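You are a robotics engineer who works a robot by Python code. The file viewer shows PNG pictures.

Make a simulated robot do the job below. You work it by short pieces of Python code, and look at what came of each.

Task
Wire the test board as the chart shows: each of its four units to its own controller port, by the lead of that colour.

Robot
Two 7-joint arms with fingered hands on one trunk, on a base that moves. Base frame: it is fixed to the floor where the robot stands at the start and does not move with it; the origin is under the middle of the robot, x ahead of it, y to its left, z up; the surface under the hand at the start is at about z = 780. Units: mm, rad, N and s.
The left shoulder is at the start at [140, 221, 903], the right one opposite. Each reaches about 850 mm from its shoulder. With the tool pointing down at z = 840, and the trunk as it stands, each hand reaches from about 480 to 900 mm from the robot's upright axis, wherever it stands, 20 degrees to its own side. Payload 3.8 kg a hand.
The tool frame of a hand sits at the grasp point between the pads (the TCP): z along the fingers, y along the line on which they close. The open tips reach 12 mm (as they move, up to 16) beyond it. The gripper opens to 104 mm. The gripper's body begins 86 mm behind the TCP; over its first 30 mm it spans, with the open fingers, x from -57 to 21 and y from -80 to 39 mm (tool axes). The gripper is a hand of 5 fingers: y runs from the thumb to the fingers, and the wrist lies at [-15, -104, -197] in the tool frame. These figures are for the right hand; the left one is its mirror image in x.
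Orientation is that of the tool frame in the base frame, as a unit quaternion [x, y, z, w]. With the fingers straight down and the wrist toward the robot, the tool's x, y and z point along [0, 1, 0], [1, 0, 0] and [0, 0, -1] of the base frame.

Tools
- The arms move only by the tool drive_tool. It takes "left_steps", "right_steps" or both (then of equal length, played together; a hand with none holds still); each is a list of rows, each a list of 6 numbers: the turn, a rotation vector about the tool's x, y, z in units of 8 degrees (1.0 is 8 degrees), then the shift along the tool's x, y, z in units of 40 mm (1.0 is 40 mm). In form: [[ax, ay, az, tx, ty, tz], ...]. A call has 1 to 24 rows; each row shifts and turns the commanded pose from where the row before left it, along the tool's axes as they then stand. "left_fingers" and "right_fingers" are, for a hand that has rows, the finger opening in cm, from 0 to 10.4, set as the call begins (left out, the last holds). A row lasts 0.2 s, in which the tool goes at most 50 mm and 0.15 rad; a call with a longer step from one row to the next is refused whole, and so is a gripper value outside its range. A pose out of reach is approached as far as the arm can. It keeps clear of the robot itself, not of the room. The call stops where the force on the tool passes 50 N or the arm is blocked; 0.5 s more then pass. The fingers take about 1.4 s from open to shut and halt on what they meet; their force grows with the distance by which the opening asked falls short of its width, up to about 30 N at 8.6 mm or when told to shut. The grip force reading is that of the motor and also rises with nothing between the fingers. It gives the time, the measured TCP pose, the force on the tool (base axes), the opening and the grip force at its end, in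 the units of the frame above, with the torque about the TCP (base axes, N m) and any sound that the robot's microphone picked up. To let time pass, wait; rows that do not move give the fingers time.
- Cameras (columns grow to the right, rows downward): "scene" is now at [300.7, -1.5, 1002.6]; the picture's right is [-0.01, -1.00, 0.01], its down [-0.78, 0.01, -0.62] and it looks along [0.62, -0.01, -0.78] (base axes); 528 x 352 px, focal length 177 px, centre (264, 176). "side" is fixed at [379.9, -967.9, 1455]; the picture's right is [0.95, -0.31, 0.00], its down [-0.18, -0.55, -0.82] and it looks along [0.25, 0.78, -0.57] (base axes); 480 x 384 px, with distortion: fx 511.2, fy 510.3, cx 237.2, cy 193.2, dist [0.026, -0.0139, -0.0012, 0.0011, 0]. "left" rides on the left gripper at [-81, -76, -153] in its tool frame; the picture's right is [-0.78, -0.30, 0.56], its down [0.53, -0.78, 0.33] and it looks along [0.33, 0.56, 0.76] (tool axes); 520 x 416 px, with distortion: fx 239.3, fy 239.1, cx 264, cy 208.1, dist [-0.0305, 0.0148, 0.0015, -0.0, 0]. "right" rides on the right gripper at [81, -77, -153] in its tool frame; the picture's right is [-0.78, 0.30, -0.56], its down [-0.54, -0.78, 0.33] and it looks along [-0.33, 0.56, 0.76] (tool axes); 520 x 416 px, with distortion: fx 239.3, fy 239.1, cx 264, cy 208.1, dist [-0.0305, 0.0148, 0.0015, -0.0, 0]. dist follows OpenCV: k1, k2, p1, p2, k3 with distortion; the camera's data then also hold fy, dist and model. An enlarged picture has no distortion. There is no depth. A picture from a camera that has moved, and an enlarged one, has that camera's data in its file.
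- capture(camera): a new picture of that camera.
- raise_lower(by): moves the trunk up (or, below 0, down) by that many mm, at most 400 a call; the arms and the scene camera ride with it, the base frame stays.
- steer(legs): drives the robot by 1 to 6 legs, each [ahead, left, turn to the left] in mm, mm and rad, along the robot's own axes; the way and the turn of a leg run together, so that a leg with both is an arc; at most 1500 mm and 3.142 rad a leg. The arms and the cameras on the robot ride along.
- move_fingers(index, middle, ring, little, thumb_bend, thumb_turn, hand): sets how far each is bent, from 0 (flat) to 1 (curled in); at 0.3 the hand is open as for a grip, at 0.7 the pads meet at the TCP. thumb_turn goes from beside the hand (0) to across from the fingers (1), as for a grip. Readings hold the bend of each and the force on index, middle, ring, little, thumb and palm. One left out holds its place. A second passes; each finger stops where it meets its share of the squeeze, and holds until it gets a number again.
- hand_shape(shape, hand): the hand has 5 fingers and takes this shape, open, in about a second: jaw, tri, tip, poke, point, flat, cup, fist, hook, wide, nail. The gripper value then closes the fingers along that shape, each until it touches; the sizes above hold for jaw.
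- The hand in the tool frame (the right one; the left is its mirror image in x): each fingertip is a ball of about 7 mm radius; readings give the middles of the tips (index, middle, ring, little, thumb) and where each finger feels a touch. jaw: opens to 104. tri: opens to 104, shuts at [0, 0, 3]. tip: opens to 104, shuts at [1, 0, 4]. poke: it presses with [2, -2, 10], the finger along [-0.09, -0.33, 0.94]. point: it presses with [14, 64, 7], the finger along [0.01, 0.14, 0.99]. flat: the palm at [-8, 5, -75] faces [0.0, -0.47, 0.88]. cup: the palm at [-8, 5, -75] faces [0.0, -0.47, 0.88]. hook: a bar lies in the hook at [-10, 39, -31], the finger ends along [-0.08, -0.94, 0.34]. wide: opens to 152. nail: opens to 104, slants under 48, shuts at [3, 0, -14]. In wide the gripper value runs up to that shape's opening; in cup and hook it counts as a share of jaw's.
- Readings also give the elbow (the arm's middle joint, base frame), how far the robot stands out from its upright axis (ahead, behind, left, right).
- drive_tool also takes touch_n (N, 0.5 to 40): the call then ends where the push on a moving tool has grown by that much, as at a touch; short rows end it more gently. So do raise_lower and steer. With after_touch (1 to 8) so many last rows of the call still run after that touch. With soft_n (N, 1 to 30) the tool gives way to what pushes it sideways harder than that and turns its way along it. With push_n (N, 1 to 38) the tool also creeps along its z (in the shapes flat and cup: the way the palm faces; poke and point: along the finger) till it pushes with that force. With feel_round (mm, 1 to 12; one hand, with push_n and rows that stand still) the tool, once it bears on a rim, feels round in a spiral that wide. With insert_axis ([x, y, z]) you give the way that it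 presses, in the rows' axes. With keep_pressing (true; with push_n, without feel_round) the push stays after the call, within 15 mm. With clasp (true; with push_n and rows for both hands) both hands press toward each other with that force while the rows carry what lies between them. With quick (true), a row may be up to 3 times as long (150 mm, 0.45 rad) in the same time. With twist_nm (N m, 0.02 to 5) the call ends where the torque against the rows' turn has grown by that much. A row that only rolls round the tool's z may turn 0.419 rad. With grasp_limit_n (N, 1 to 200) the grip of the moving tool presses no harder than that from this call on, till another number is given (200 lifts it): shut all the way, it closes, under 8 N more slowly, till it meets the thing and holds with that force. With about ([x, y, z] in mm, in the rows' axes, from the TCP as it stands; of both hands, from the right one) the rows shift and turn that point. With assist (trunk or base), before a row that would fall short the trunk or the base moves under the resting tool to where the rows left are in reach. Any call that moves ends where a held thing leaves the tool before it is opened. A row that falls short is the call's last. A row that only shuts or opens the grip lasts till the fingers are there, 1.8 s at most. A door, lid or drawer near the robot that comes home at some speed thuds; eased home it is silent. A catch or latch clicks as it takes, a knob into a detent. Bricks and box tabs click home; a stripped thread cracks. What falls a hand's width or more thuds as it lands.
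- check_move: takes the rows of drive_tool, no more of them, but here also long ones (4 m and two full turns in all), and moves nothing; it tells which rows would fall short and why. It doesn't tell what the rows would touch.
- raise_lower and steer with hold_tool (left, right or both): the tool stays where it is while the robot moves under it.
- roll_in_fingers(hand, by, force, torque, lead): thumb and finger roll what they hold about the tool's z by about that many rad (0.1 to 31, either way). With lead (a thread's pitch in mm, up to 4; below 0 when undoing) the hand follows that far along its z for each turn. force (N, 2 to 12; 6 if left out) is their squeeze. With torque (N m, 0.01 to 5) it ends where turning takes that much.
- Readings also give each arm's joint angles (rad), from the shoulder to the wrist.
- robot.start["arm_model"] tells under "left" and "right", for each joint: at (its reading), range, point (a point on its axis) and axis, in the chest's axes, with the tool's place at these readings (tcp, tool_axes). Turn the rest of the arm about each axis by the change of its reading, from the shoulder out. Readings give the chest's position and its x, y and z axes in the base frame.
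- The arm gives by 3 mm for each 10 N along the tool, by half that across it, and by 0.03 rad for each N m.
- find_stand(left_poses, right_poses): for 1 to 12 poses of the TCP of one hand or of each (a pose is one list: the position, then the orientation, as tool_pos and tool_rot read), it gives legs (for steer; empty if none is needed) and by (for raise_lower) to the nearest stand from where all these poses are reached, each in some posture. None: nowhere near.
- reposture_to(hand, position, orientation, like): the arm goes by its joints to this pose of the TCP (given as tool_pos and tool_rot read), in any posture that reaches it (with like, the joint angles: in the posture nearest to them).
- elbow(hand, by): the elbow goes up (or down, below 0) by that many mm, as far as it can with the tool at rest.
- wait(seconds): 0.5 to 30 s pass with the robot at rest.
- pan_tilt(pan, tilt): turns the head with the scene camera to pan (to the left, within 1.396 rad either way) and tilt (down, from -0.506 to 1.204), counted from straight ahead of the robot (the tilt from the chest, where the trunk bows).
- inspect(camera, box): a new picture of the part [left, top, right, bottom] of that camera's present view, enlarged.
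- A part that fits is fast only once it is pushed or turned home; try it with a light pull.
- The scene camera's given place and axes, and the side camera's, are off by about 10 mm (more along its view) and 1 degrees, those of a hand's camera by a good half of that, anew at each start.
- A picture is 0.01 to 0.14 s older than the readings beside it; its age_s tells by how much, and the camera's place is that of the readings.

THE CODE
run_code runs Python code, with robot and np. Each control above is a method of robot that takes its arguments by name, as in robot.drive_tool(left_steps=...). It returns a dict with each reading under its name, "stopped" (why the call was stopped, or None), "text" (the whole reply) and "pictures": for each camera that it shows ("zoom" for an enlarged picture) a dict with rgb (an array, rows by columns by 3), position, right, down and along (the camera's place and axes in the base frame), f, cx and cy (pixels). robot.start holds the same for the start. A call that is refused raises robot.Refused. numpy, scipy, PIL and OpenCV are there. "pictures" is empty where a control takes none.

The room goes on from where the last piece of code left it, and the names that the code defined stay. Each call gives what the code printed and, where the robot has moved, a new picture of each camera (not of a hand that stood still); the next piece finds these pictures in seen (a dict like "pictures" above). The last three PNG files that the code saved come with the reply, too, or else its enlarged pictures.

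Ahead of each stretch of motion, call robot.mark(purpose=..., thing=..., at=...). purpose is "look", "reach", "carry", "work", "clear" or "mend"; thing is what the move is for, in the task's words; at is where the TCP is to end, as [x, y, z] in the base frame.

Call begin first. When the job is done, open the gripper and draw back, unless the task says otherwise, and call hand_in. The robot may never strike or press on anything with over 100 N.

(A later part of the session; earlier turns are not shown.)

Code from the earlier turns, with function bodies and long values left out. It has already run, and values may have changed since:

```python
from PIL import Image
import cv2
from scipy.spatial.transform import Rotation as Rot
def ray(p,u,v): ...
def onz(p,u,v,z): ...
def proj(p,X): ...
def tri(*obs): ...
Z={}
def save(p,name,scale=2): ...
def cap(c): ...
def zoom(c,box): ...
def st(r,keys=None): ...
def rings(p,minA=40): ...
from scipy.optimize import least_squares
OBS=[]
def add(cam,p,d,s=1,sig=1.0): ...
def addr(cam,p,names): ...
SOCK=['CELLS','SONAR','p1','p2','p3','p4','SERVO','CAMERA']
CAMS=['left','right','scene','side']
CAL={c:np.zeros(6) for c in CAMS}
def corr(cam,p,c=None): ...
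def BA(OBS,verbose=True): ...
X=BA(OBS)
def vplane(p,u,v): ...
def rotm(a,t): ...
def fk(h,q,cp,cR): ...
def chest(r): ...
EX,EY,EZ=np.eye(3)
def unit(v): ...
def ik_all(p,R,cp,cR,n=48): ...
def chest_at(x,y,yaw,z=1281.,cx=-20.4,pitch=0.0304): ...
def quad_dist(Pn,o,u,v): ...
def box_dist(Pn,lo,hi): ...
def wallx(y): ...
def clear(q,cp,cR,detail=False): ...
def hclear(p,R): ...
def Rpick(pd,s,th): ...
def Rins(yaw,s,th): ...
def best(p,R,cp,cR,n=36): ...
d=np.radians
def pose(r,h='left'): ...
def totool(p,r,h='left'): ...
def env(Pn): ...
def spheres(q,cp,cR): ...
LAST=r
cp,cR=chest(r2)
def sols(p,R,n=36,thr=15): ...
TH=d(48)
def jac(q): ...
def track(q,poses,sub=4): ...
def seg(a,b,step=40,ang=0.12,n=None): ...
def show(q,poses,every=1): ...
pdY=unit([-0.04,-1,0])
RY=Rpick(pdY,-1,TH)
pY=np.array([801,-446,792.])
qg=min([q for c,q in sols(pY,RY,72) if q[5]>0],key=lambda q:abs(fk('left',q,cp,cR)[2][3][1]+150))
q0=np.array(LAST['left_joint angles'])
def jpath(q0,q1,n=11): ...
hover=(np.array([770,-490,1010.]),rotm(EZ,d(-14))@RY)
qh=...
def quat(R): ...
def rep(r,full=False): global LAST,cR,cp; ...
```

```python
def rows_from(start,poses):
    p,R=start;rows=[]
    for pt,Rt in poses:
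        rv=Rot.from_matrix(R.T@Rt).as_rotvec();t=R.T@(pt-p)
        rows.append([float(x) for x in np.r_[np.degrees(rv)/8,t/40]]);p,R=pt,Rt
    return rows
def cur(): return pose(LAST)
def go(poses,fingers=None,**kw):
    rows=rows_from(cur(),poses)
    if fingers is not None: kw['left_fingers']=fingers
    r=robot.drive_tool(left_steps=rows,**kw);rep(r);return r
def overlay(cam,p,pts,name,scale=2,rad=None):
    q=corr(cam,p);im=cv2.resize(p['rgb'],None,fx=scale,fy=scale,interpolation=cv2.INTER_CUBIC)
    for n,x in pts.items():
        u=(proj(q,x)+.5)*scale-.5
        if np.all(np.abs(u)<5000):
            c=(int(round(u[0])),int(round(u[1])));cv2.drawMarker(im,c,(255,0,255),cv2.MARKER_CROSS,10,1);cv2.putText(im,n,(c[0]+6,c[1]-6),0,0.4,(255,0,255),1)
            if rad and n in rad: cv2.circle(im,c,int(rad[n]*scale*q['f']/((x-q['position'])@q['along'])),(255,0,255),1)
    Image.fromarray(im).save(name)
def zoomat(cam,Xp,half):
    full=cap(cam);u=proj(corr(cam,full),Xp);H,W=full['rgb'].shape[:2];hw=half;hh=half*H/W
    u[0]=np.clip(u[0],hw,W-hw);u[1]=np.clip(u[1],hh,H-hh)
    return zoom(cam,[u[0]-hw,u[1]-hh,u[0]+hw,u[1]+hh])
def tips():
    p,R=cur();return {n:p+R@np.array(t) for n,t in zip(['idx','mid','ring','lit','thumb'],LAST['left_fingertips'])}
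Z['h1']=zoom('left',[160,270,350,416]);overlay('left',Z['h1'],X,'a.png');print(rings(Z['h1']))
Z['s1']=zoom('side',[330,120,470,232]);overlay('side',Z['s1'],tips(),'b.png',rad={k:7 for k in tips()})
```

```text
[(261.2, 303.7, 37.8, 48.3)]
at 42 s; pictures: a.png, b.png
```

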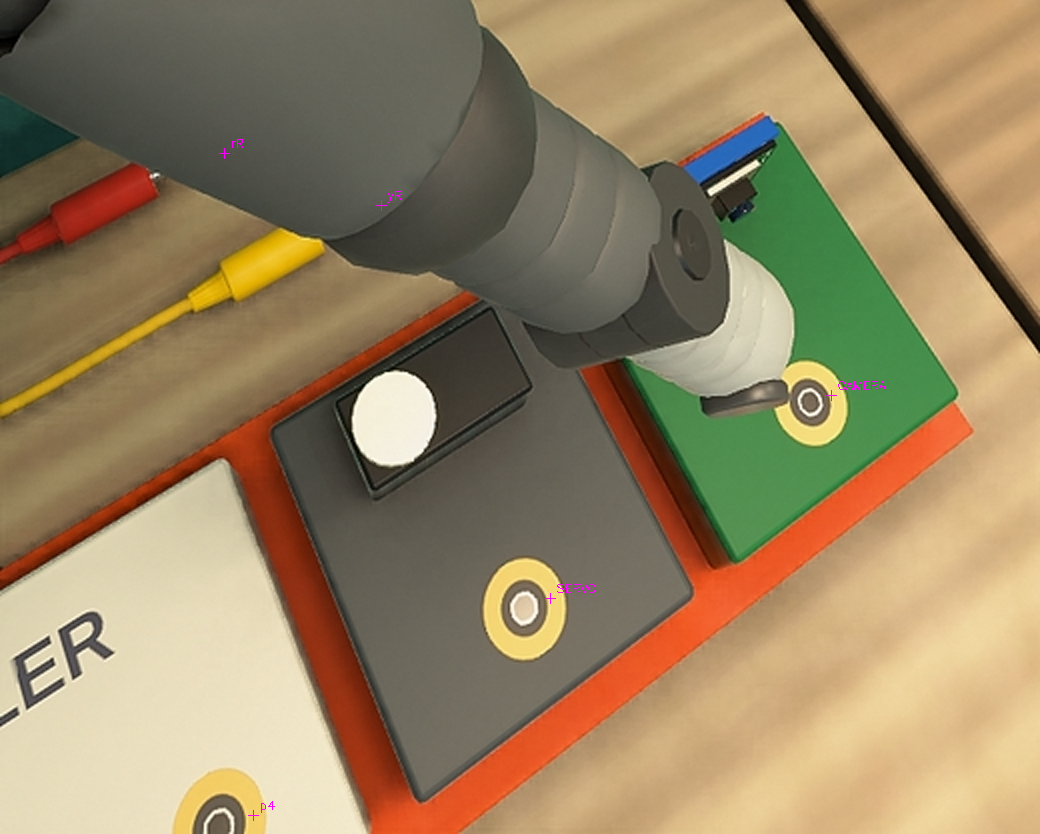

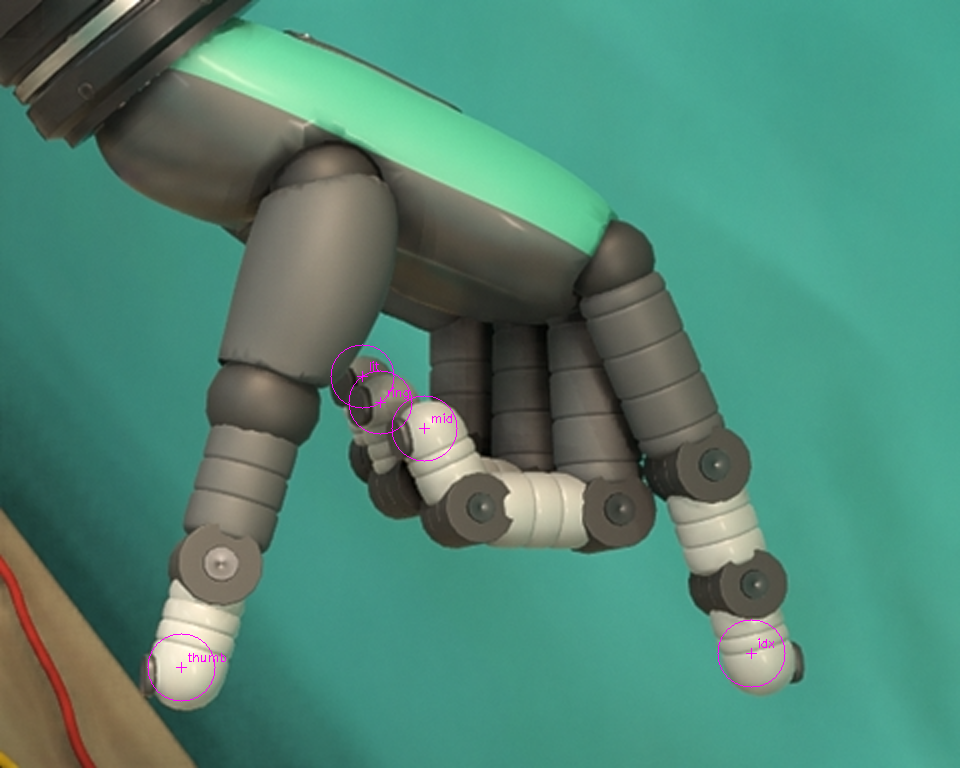

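```python
FIX=[]
def addfix(cam,p,Xp,uv,s=2,sig=1.5): FIX.append((cam,p,np.array(Xp),(uv[0]+.5)/s-.5,(uv[1]+.5)/s-.5,sig))
def BA(OBS,verbose=True):
    names=sorted({o[2] for o in OBS});X0=[]
    for n in names:
        if n in X: X0.append(X[n]);continue
        ob=[(corr(o[0],o[1]),o[3],o[4]) for o in OBS if o[2]==n]
        X0.append(tri(*ob)[0] if len(ob)>1 else onz(*ob[0],786))
    def res(x):
        cal={c:x[6*i:6*i+6] for i,c in enumerate(CAMS)};Xx=dict(zip(names,x[26:].reshape(-1,3)));r=[]
        cache={}
        for cam,p,n,u,v,sig in OBS+FIX:
            if id(p) not in cache: cache[id(p)]=corr(cam,p,cal[cam])
            q=cache[id(p)];Xp=Xx[n] if isinstance(n,str) else n;dd=np.linalg.norm(Xp-q['position'])
            s=np.hypot(sig,q['f']*((0.3+0.001*dd) if cam in('left','right') else 1.2 if cam=='scene' else 0.3 if isinstance(n,str) else 0.7)/dd)
            r+=list((proj(q,Xp)-[u,v])/s)
        for c in CAMS:
            k=0.55 if c in('left','right') else 1
            r+=list(cal[c][:3]/(0.012*k))+list(cal[c][3:]/(8*k))
        r.append((x[24]-TPRI[0])/TPRI[1])
        for n in names:
            if n in SOCK: r.append((Xx[n][2]-x[25])/0.3)
            if n in('rL','rR','yL','yR','bL','bR','gL','gR'): r.append((Xx[n][2]-x[24]-6.3)/0.8)
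        return np.array(r)
    x0=np.r_[np.concatenate([CAL[c] for c in CAMS]),780,822,np.ravel(X0)]
    sol=least_squares(res,x0,loss='soft_l1',x_scale='jac');x=sol.x
    for i,c in enumerate(CAMS): CAL[c]=x[6*i:6*i+6]
    Xn=dict(zip(names,x[26:].reshape(-1,3)))
    if verbose:
        print('table',x[24],'sock',x[25],'rms',np.sqrt(np.mean(sol.fun**2)))
        for c in CAMS: print(c,np.degrees(CAL[c][:3]),CAL[c][3:])
        for n in names:
            if n in SOCK or n[1:] in('L','R') and n[0]!='d': print(n,Xn[n])
        for i,o in enumerate(OBS+FIX):
            if np.hypot(*sol.fun[2*i:2*i+2])>2.2: print('out',o[0],o[2],sol.fun[2*i:2*i+2])
    return Xn
TPRI=(780,3)
add('left',Z['h1'],dict(SERVO=(523.5,608),CAMERA=(809,402),p4=(219,823)),2,0.5)
t=tips()
addfix('side',Z['s1'],t['thumb'],(187,672));addfix('side',Z['s1'],t['idx'],(757,657));addfix('side',Z['s1'],t['mid'],(433,430))
X=BA(OBS)
Z['h1t']=zoom('left',[200,160,330,360]);overlay('left',Z['h1t'],tips(),'a.png',rad={k:7 for k in tips()})
```

```text
table 779.5878054515726 sock 819.9897695652986 rms 0.48416813649854845
left [-0.56 -0.12  0.07] [2.85 4.62 6.12]
right [ 0.02 -0.49 -0.13] [1.66 1.86 2.75]
scene [0.47 0.17 0.52] [ -4.76 -11.     9.76]
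side [-0.05  0.12  0.37] [-0.12  1.81 15.51]
CAMERA [ 695.1  -536.25  820.02]
CELLS [ 714.93 -122.97  820.03]
SERVO [ 698.98 -456.17  819.96]
SONAR [ 711.09 -202.83  820.05]
bL [391.57  89.81 785.84]
bR [ 347.9  -372.68  786.02]
gL [343.27 324.35 785.97]
gR [ 338.78 -139.94  786.16]
p1 [ 707.82 -272.56  819.99]
p2 [ 706.05 -310.53  820.03]
p3 [ 704.39 -348.3   819.92]
p4 [ 702.56 -386.23  819.91]
rL [855.25  26.97 785.8 ]
rR [ 837.84 -437.67  785.52]
yL [818.66  -5.04 785.87]
yR [ 801.25 -468.9   785.89]
at 44 s; pictures: a.png
```

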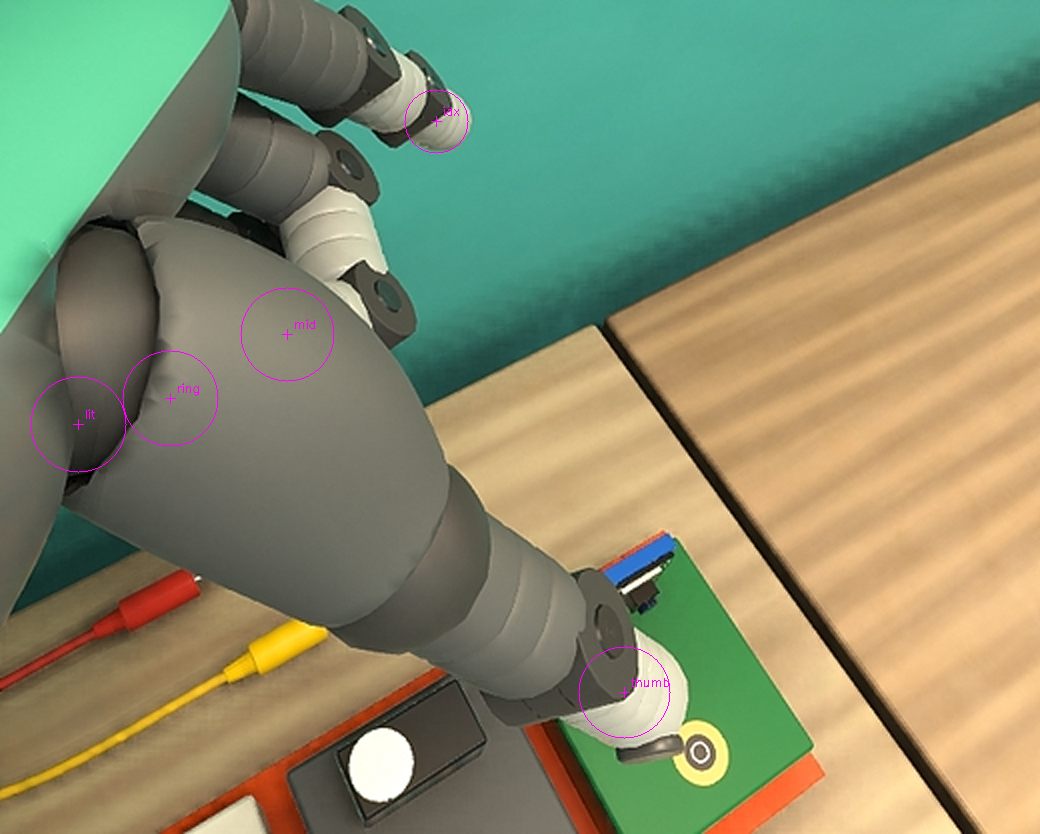

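```python
t=tips();addfix('left',Z['h1t'],t['thumb'],(636,697),sig=3);addfix('left',Z['h1t'],t['idx'],(438,119),sig=2)
TABLE=780.0;PIN=np.array([0,0,3.2])
pdY=unit([-0.035,-1,0]);RY=Rpick(pdY,-1,TH)
gY=X['yR']-pdY*29.5;gY[2]=TABLE+8
pY=gY-RY@PIN
mid=(np.array([795,-452,910.]),rotm(EZ,d(-6))@RY)
path=seg(cur(),mid,step=28)+seg(mid,(pY+[3,0,50],RY),step=22)
show(LAST['left_joint angles'],path,3)
r=go(path,fingers=3.0)
print(LAST['left_fingertips'])
```

```text
0 [ 777. -481.  985.] [ 0.09  2.01 -1.09  1.71  2.58  0.36  0.69] el [ 609. -145. 1383.] chart 131 hand wall 48 err 0.0
3 [ 795. -452.  910.] [ 0.02  1.82 -1.12  1.6   2.63  0.48  0.67] el [ 623. -151. 1329.] chart 94 hand wall 38 err 0.0
6 [ 803. -441.  858.] [-0.    1.66 -1.1   1.48  2.69  0.53  0.6 ] el [ 627. -151. 1281.] chart 78 hand wall 33 err 0.0
7 [ 805. -437.  840.] [-0.    1.6  -1.1   1.43  2.7   0.54  0.58] el [ 626. -151. 1264.] chart 74 hand wall 31 err 0.0
t 48.3 stop None | p [ 803.  -436.   839.9] F [0.4, -0.4, -0.1] w 30.6 g 0.0 ff [0.1, 0.0, 0.0, 0.0, 0.0, 0.0]
   q [-0.01  1.62 -1.1   1.45  2.71  0.55  0.58] el [629.2, -150.2, 1269.6] chart 72 hand wall 33 chest [ 115.   -77.6 1283.1]
    {"left joints allow a turn about the tool's z of": [1.571, 0.0]}
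[[-0.1, 21.6, 4.7], [8.9, -3.8, -46.9], [25.6, -7.4, -55.0], [36.5, -8.1, -60.3], [-0.2, -23.0, 2.8]]
at 48 s; pictures: scene, left, side
```

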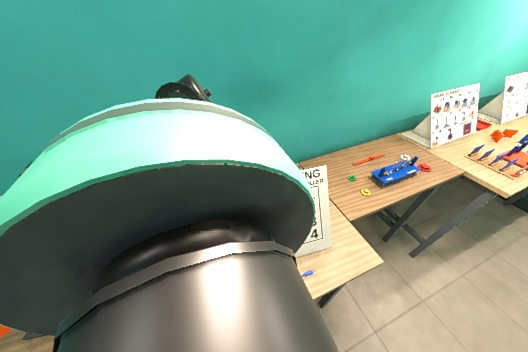

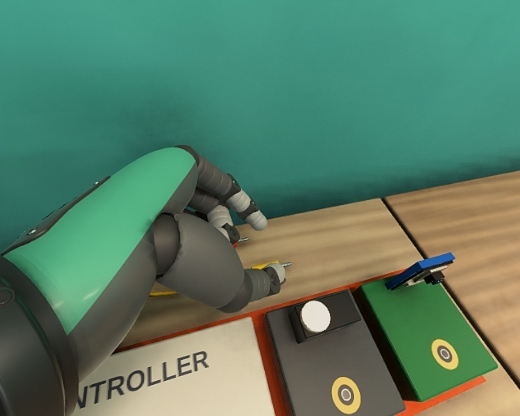

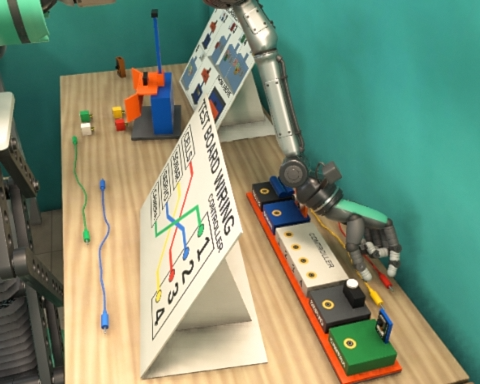

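```python
Z['h2']=zoom('left',[200,190,330,310]);t=tips()
overlay('left',Z['h2'],dict(t,yR=X['yR'],rR=X['rR'],g=gY),'a.png',rad={k:7 for k in t})
Z['s2']=zoom('side',[310,190,440,320]);overlay('side',Z['s2'],dict(t,yR=X['yR'],g=gY),'b.png',rad={k:7 for k in t})
Z['h2b']=zoom('left',[290,280,500,416]);print(rings(Z['h2b']),[proj(corr('left',Z['h2b']),X[n]) for n in('SERVO','CAMERA')])
```

```text
[(138.1, 353.5, 65.4, 94.2), (382.5, 252.5, 47.8, 81.1)] [array([128.48, 356.29]), array([372.13, 254.06])]
at 48 s; pictures: a.png, b.png
```

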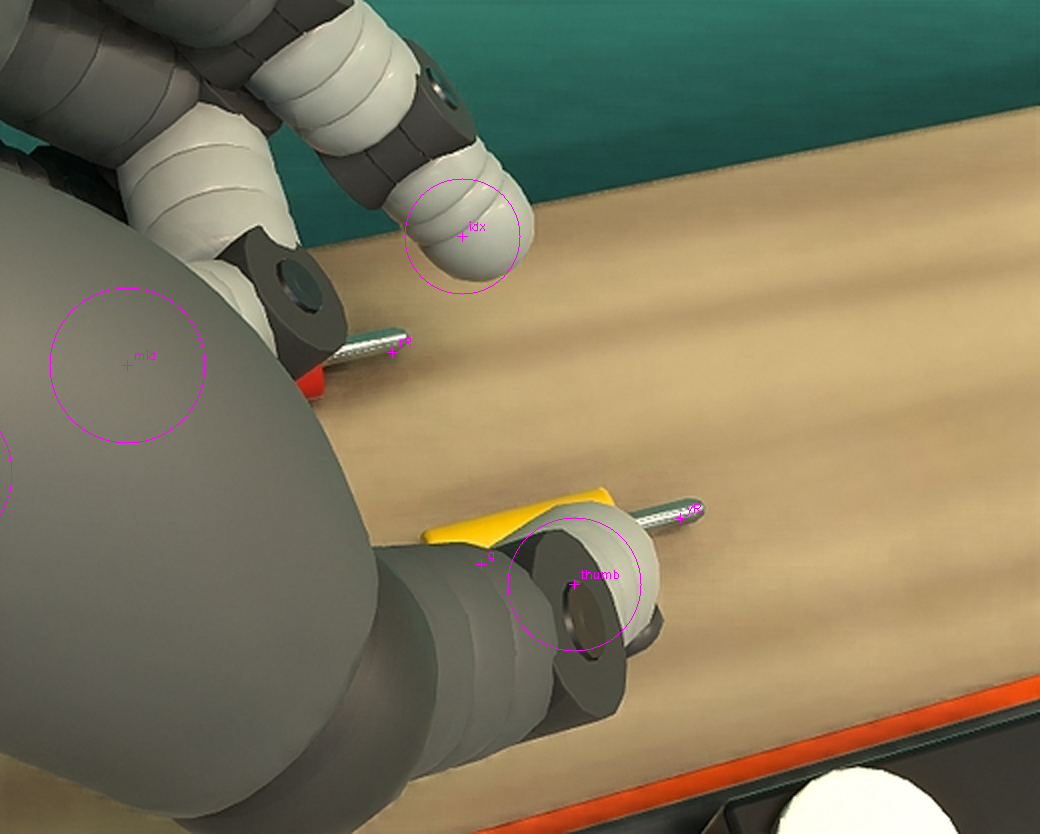

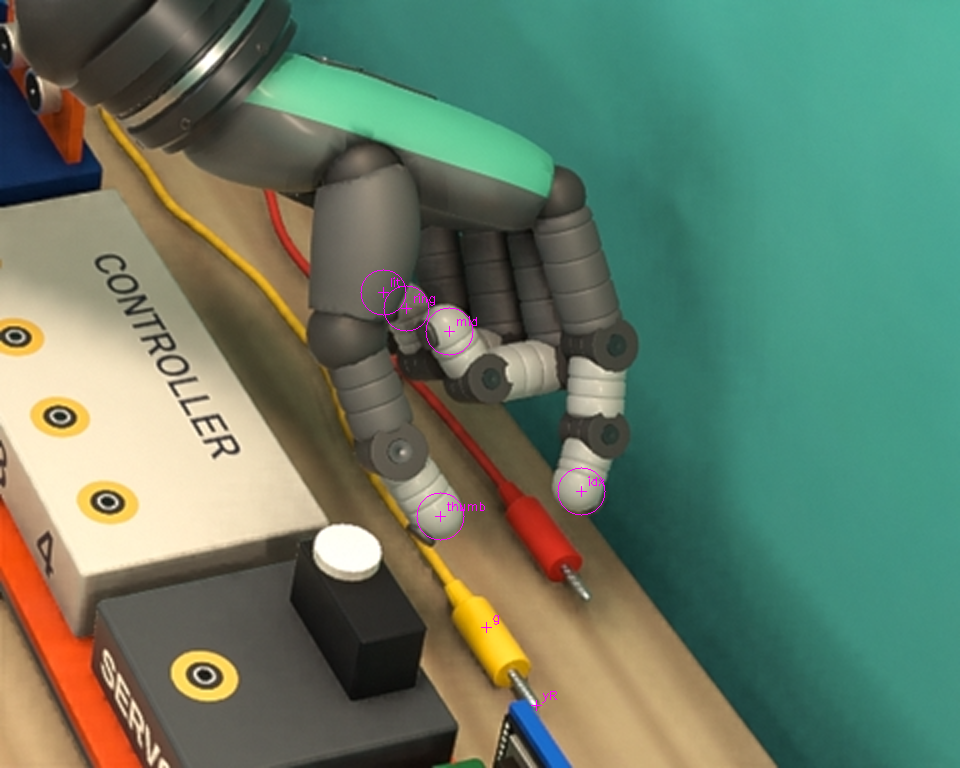

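```python
rr_=rings(Z['h2b']);add('left',Z['h2b'],dict(SERVO=rr_[0][:2],CAMERA=rr_[1][:2]),1,0.6)
add('left',Z['h2'],dict(yR=(704,508),rR=(409,337)),2,1.5)
addfix('left',Z['h2'],t['idx'],(477,224),sig=2);addfix('left',Z['h2'],t['thumb'],(590,571),sig=2.5)
addfix('side',Z['s2'],t['idx'],(579,490),sig=1);addfix('side',Z['s2'],t['thumb'],(438,512),sig=1);addfix('side',Z['s2'],t['mid'],(447,330),sig=1.5)
X=BA(OBS)
qs_=totool(corr('side',Z['s2']),LAST)
def onx(q,u,v,x):
    o,dd=ray(q,u,v);return o+dd*(x-o[0])/dd[0]
print('view',unit(-qs_['position']))
for n,(u,v,x) in dict(thIP=(392,452,0),thMCP=(344,338,-1),thMCPout=(308,338,-1),thmeta_out=(312,240,-2),thCMC=(368,178,-3),idxDIP=(596,434,0),idxPIP=(600,346,-3),idxMCP=(562,192,-8),midDIP=(477,378,9),midPIP=(575,372,10),ringDIP=(420,360,26)).items():
    print(n,onx(qs_,u/2,v/2,x))
```

```text
table 779.781975254211 sock 819.5647010960079 rms 0.576630089333949
left [-0.39  0.    0.02] [0.87 6.43 7.31]
right [ 0.01 -0.43 -0.06] [1.51 1.97 1.14]
scene [0.5  0.18 0.56] [ -4.73 -10.62   9.5 ]
side [-0.05  0.25  0.37] [-2.    1.69 13.82]
CAMERA [ 695.05 -536.63  819.69]
CELLS [ 715.75 -122.27  819.56]
SERVO [ 699.21 -456.44  819.6 ]
SONAR [ 711.81 -202.28  819.57]
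bL [391.16  89.67 786.05]
bR [ 347.48 -372.76  786.08]
gL [343.   323.96 786.16]
gR [ 338.52 -139.8   786.25]
p1 [ 708.43 -272.18  819.5 ]
p2 [ 706.52 -310.41  819.63]
p3 [ 704.8  -348.28  819.53]
p4 [ 702.99 -386.14  819.44]
rL [856.3   27.09 785.95]
rR [ 838.52 -438.78  785.79]
yL [819.6   -4.92 786.  ]
yR [ 801.11 -470.43  786.35]
out right cBR [0.39 2.23]
out left SERVO [ 2.25 -0.64]
out left CAMERA [ 2.49 -0.59]
view [0.89 0.45 0.1 ]
thIP [  0.   -32.59 -16.84]
thMCP [ -1.   -40.18 -50.94]
thMCPout [ -1.   -50.94 -52.97]
thmeta_out [ -2.   -44.01 -79.78]
thCMC [ -3.   -23.63 -94.  ]
idxDIP [ 0.   30.78 -9.6 ]
idxPIP [ -3.    36.36 -34.1 ]
idxMCP [ -8.    32.31 -79.57]
midDIP [  9.     2.51 -31.5 ]
midPIP [ 10.    33.95 -27.28]
ringDIP [ 26.    -5.54 -38.76]
at 48 s; pictures: none, as the robot has not moved
```

```python
rear=tri((corr('left',Z['h1']),190/2,305/2),(corr('side',Z['s2']),450/2,584/2));print(rear,unit(X['yR']-rear[0]))
HS=np.array([[15,-104,-197,48],[15,-71,-153,46],[15,-35,-118,32],[-8,32,-80,10],[10,32,-78,10],[40,25,-82,12],[-87.6,-88,-168,26],[-3,-30,-75,15],[-1,-39,-51,11],[0,-31,-17,9],[-3,35,-34,9],[0,29,-10,8],[10,34,-27,9],[26,31,-35,9],[42,25,-45,9],[42,0,-45,8]],float)
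TH=d(55);pdY=unit([-0.035,-1,0]);RY=rotm(EZ,d(-4))@Rpick(pdY,-1,TH)
gY=X['yR']-pdY*29.5;gY[2]=TABLE+7.5;gY[0]+=1.5;PIN=np.array([0,0,3.7])
pY=gY-RY@PIN;print(pY,hclear(pY,RY))
path=seg(cur(),(pY+[0,0,14],RY),step=10)
show(LAST['left_joint angles'],path+[(pY,RY)])
```

```text
(array([ 803.43, -418.87,  784.6 ]), [0.1, 0.1]) [-0.04 -1.    0.03]
[ 803.86 -438.84  790.53] {'chart': 122, 'gusset': 81, 'wall': 31, 'table': 10, 'board': 3, 'parts': 17, 'chart2': 432, 'scanner': 491}
0 [ 803. -437.  831.] [-0.01  1.58 -1.08  1.41  2.73  0.52  0.52] el [ 626. -151. 1259.] chart 73 hand board 17 err 0.0
1 [ 803. -437.  822.] [ 0.    1.56 -1.08  1.37  2.74  0.49  0.45] el [ 625. -151. 1251.] chart 72 hand board 11 err 0.0
2 [ 804. -438.  813.] [ 0.01  1.53 -1.07  1.34  2.76  0.46  0.39] el [ 624. -151. 1244.] chart 72 hand board 7 err 0.0
3 [ 804. -439.  805.] [ 0.02  1.5  -1.07  1.3   2.79  0.43  0.32] el [ 623. -152. 1236.] chart 71 hand board 6 err 0.0
4 [ 804. -439.  791.] [ 0.03  1.45 -1.06  1.25  2.76  0.42  0.32] el [ 620. -152. 1221.] chart 67 hand board 3 err 0.0
at 48 s; pictures: none, as the robot has not moved
```

```python
path=seg(cur(),(pY+[0,0,12],RY),step=10)+seg((pY+[0,0,12],RY),(pY+[0,0,-1.5],RY),step=3)
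r=go(path,fingers=2.6,touch_n=2.5)
print(LAST['left_fingertips'],tips())
t=tips();Z['s3']=zoom('side',[335,250,415,330]);overlay('side',Z['s3'],t,'b.png',rad={k:7 for k in t})
Z['h3']=zoom('left',[210,180,330,300]);overlay('left',Z['h3'],t,'a.png',rad={k:7 for k in t})
```

```text
t 51.5 stop stopped in row 9 (left hand): the force on the tool changed by as much as was asked; the commanded pose now lies on the row's line, as far along as the tool got | p [ 806.2 -439.6  792.5] F [-0.8, -0.8, 0.3] w 27.4 g 0.1 ff [0.1, 0.0, 0.1, 0.1, 0.6, 0.1]
   q [ 0.03  1.46 -1.06  1.25  2.74  0.41  0.34] el [623.4, -153.2, 1221.6] chart 68 hand board 5 chest [ 114.8  -77.6 1283.1]
    {"left joints allow a turn about the tool's z of": [1.222, 0.0], 'stopped in row 9 (left hand)': "the force on the tool changed by as much as was asked; the commanded pose now lies on the row's line, as far along as the tool got"}
[[0.6, 20.5, 3.9], [8.9, -3.8, -46.9], [25.6, -7.4, -55.0], [35.5, -8.5, -62.2], [0.0, -21.1, 2.9]] {'idx': array([ 826.39, -443.57,  788.98]), 'mid': array([ 806.13, -404.98,  825.58]), 'ring': array([ 804.53, -386.39,  822.52]), 'lit': array([ 804.76, -374.1 ,  822.66]), 'thumb': array([ 785.04, -438.99,  790.13])}
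at 51 s; pictures: scene, left, side, b.png, a.png
```

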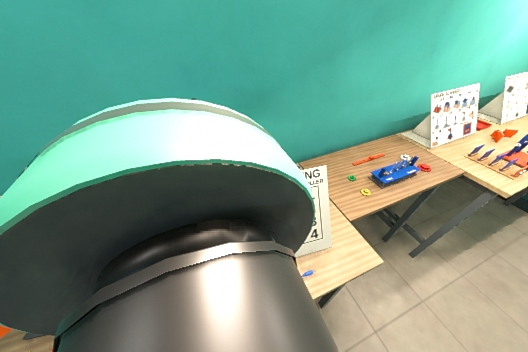

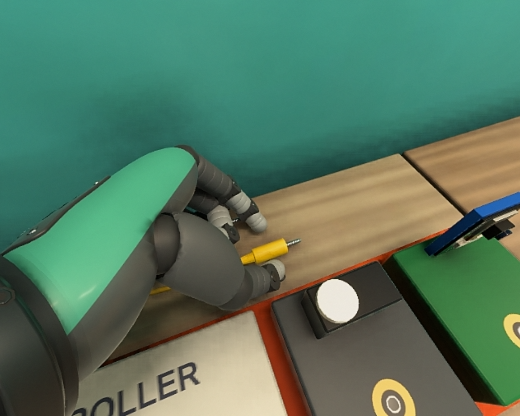

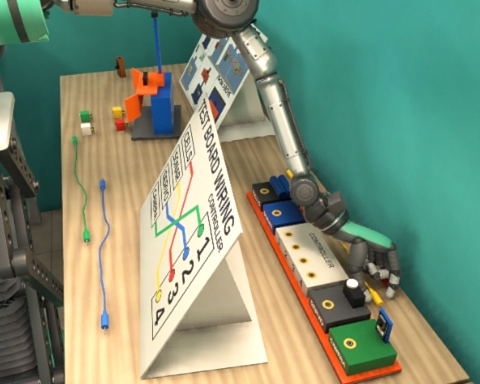

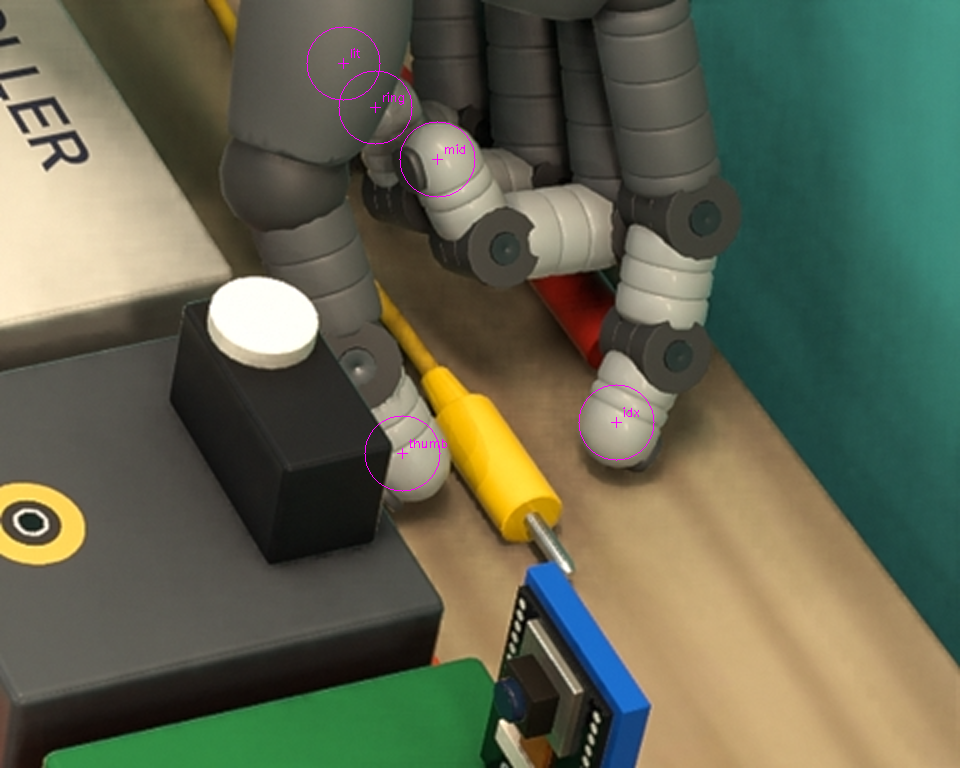

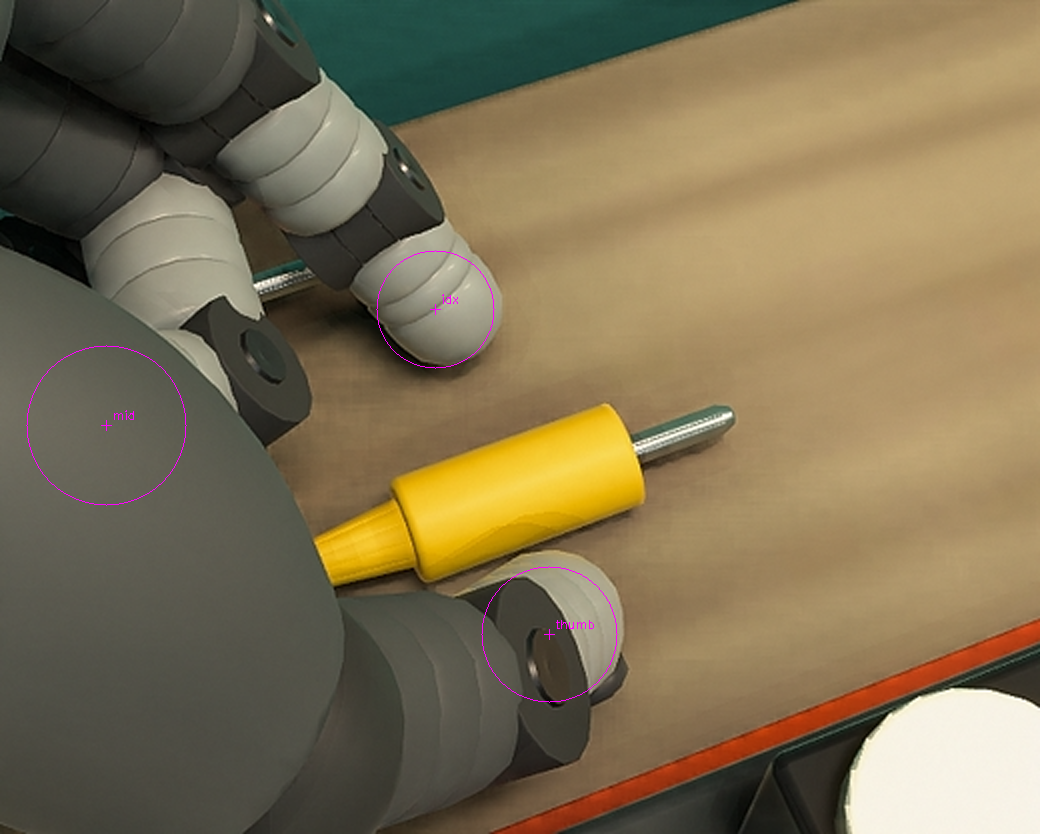

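```python
print(r['text'])
```

```text
time_s: 51.5
left_tool_pos: [806.2, -439.6, 792.5]
left_tool_rot: [0.709, 0.636, -0.226, 0.203]
left_ft_force: [-0.8, -0.8, 0.3]
left_torque: [0.0, 0.05, 0.0]
left_gripper_width: 27.4
left_finger_force: 0.1
left_shape: tip
left_bend: [0.6, 0.93, 0.95, 0.96, 0.59, 1.0]
left_finger forces: [0.1, 0.0, 0.1, 0.1, 0.6, 0.1]
left_fingertips: [[0.6, 20.5, 3.9], [8.9, -3.8, -46.9], [25.6, -7.4, -55.0], [35.5, -8.5, -62.2], [0.0, -21.1, 2.9]]
left_touch: [-, -, -, -, [4.7, -22.4, 11.0]]
left_joint angles: [0.026, 1.457, -1.063, 1.253, 2.742, 0.415, 0.344]
left_elbow: [623.4, -153.2, 1221.6]
right_tool_pos: [-327.4, -529.2, 1353.0]
right_tool_rot: [1.0, -0.02, 0.0, -0.002]
right_ft_force: [-0.5, -0.2, 0.5]
right_torque: [-0.01, -0.02, 0.01]
right_gripper_width: 103.6
right_finger_force: 0.1
right_shape: jaw
right_bend: [0.3, 0.3, 0.3, 0.3, 0.3, 0.97]
right_finger forces: [0.1, 0.1, 0.1, 0.1, 0.0, 0.1]
right_fingertips: [[6.1, 58.1, 3.5], [-11.0, 59.2, 3.4], [-28.0, 58.3, 0.4], [-43.2, 56.6, -18.5], [0.5, -59.5, 2.5]]
right_joint angles: [0.051, 2.039, 0.389, 1.595, 1.955, -1.295, 0.201]
right_elbow: [-365.4, -123.9, 1423.8]
left joints allow a turn about the tool's z of: [1.222, 0.0]
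trunk travel left (down, up): [-353.0, 104.0]
robot x, y, heading: [116.9, -97.2, -1.61]
stands out: [524.0, 379.0, 751.0, 546.0]
chest position: [114.8, -77.6, 1283.1]
chest axes: [[-0.0405, -0.9987, -0.0299], [0.9992, -0.0405, 0.0], [-0.0012, -0.0299, 0.9996]]
head pan, tilt: [1.201, 0.75]
stopped in row 9 (left hand): the force on the tool changed by as much as was asked; the commanded pose now lies on the row's line, as far along as the tool got
at 51 s; pictures: none, as the robot has not moved
```

```python
p,R=cur()
path=[(p+[-1.2,0.3,0],R),(p+[-2.4,0.6,-0.3],R),(p+[-2.4,0.6,-0.3],R),(p+[-2.4,0.6,-0.3],R),(p+[-2.4,0.6,-0.3],R)]
r=go(path,fingers=0,grasp_limit_n=14)
print(LAST['left_fingertips'],r.get('left_touch'))
t=tips();Z['s4']=zoom('side',[335,250,415,330]);overlay('side',Z['s4'],t,'b.png',rad={k:7 for k in t})
Z['h4']=zoom('left',[210,180,330,300]);overlay('left',Z['h4'],t,'a.png',rad={k:7 for k in t})
```

```text
t 53.0 stop None | p [ 803.7 -438.7  792.1] F [0.0, 0.5, 1.8] w 7.2 g 5.8 ff [5.1, 0.1, 0.0, 0.1, 5.8, 0.0]
   q [ 0.02  1.46 -1.06  1.26  2.74  0.42  0.35] el [618.4, -152.8, 1226.0] chart 67 hand board 4 chest [ 114.7  -77.7 1283.1]
    {"left joints allow a turn about the tool's z of": [1.222, 0.0]}
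[[-0.7, 7.6, 3.8], [9.1, -4.1, -51.0], [25.2, -7.1, -58.8], [36.8, -7.7, -64.3], [-0.5, -12.2, 2.8]] [[-1.3, 3.2, 5.6], None, None, None, [0.5, -6.8, 3.9]]
at 53 s; pictures: scene, left, side, b.png, a.png
```

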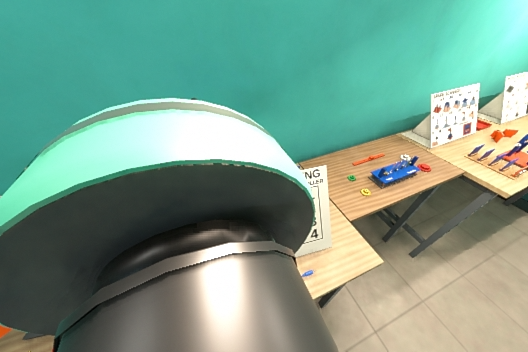

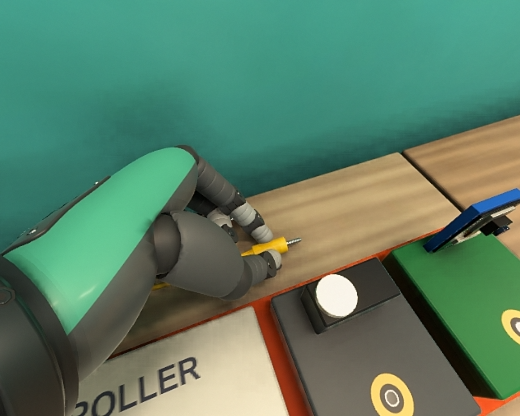

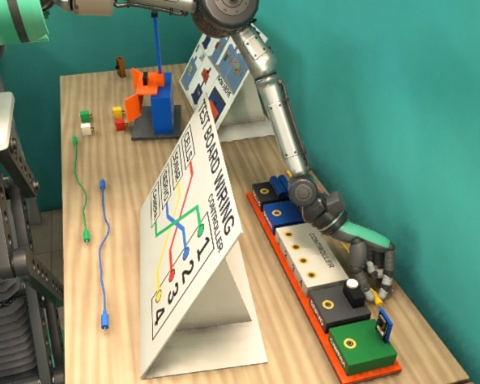

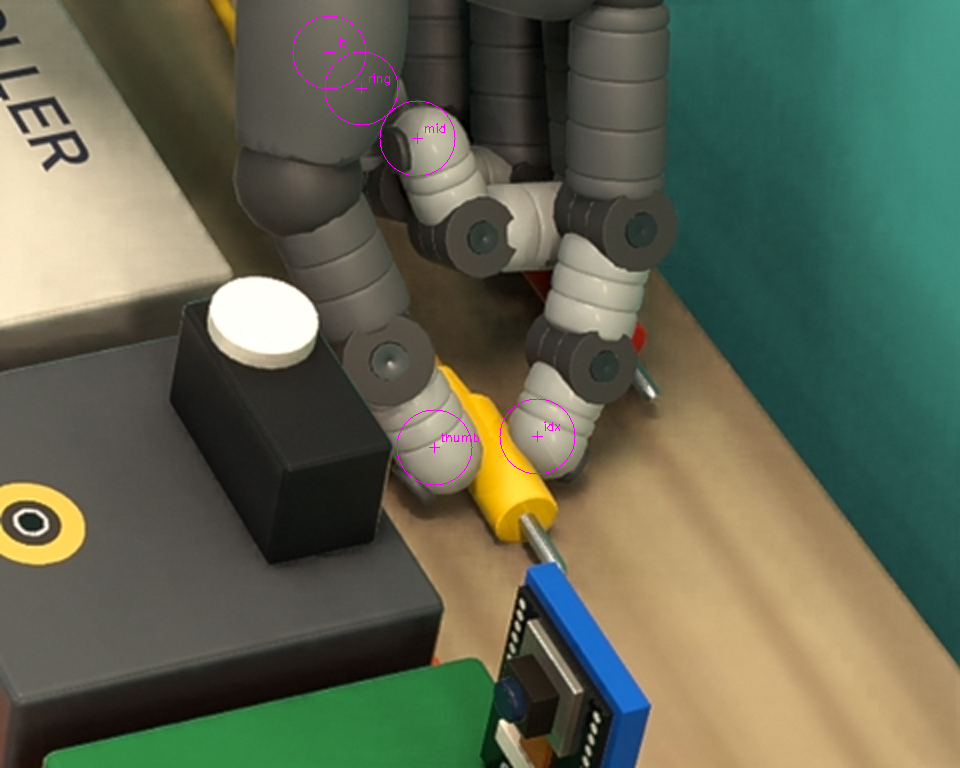

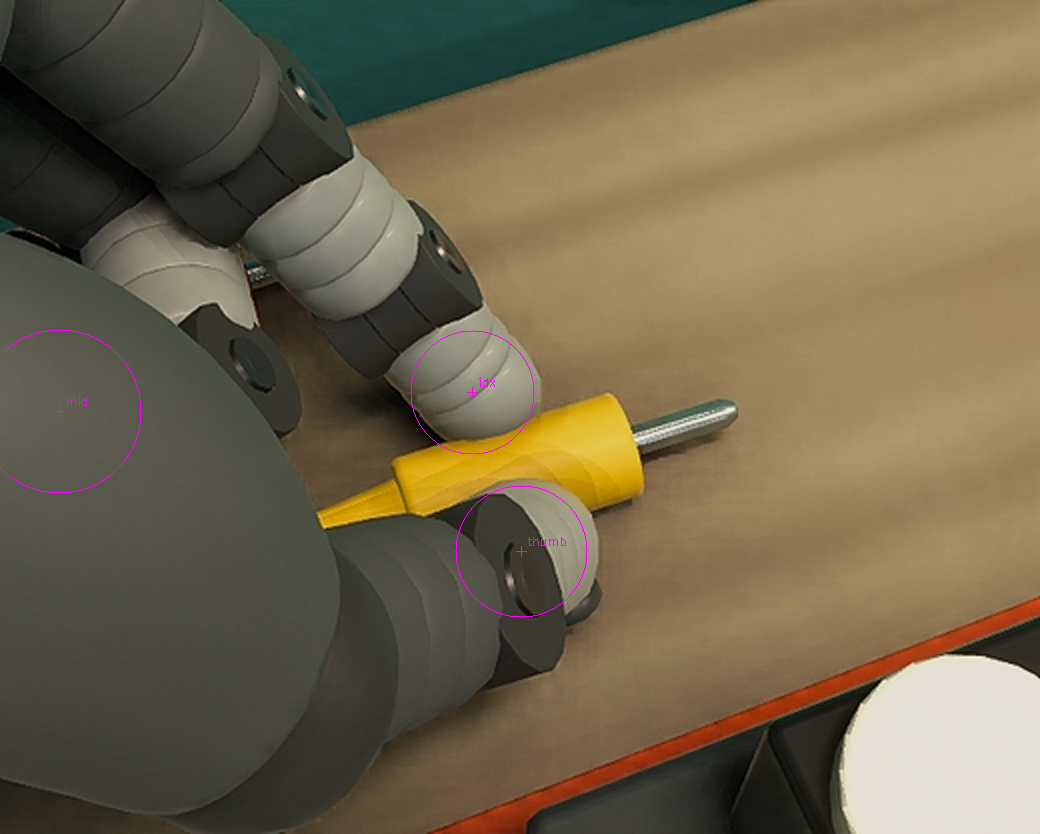

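```python
robot.mark(purpose='carry',thing='yellow lead, first plug to controller port 4',at=[703,-386,840])
p,R=cur();R2=rotm(EZ,d(-6))@R
path=seg((p,R),(p+[0,0,24],R),step=8)+seg((p+[0,0,24],R),(p+[-2,12,80],R2),step=15)
r=go(path)
print(LAST['left_fingertips'],r.get('left_touch'))
t=tips();Z['s5']=zoomat('side',cur()[0],45);overlay('side',Z['s5'],t,'b.png',rad={k:7 for k in t})
Z['h5']=zoom('left',[210,180,330,300]);overlay('left',Z['h5'],t,'a.png',rad={k:7 for k in t})
```

```text
t 55.7 stop None | p [ 803.3 -428.4  873. ] F [0.1, -0.6, -0.5] w 7.2 g 6.4 ff [4.8, 0.1, 0.0, 0.0, 4.7, 0.0]
   q [ 0.    1.77 -1.14  1.51  2.56  0.41  0.61] el [626.8, -152.3, 1310.8] chart 100 hand wall 27 chest [ 114.9  -77.7 1283.1]
    {"left joints allow a turn about the tool's z of": [1.571, -0.175]}
[[-0.7, 7.6, 3.8], [9.8, -1.7, -57.8], [24.8, -4.6, -66.3], [36.3, -5.5, -70.2], [-0.5, -12.2, 2.8]] [[-1.2, 3.4, 5.2], None, None, None, [1.5, -7.6, 4.0]]
at 56 s; pictures: scene, left, side, b.png, a.png
```

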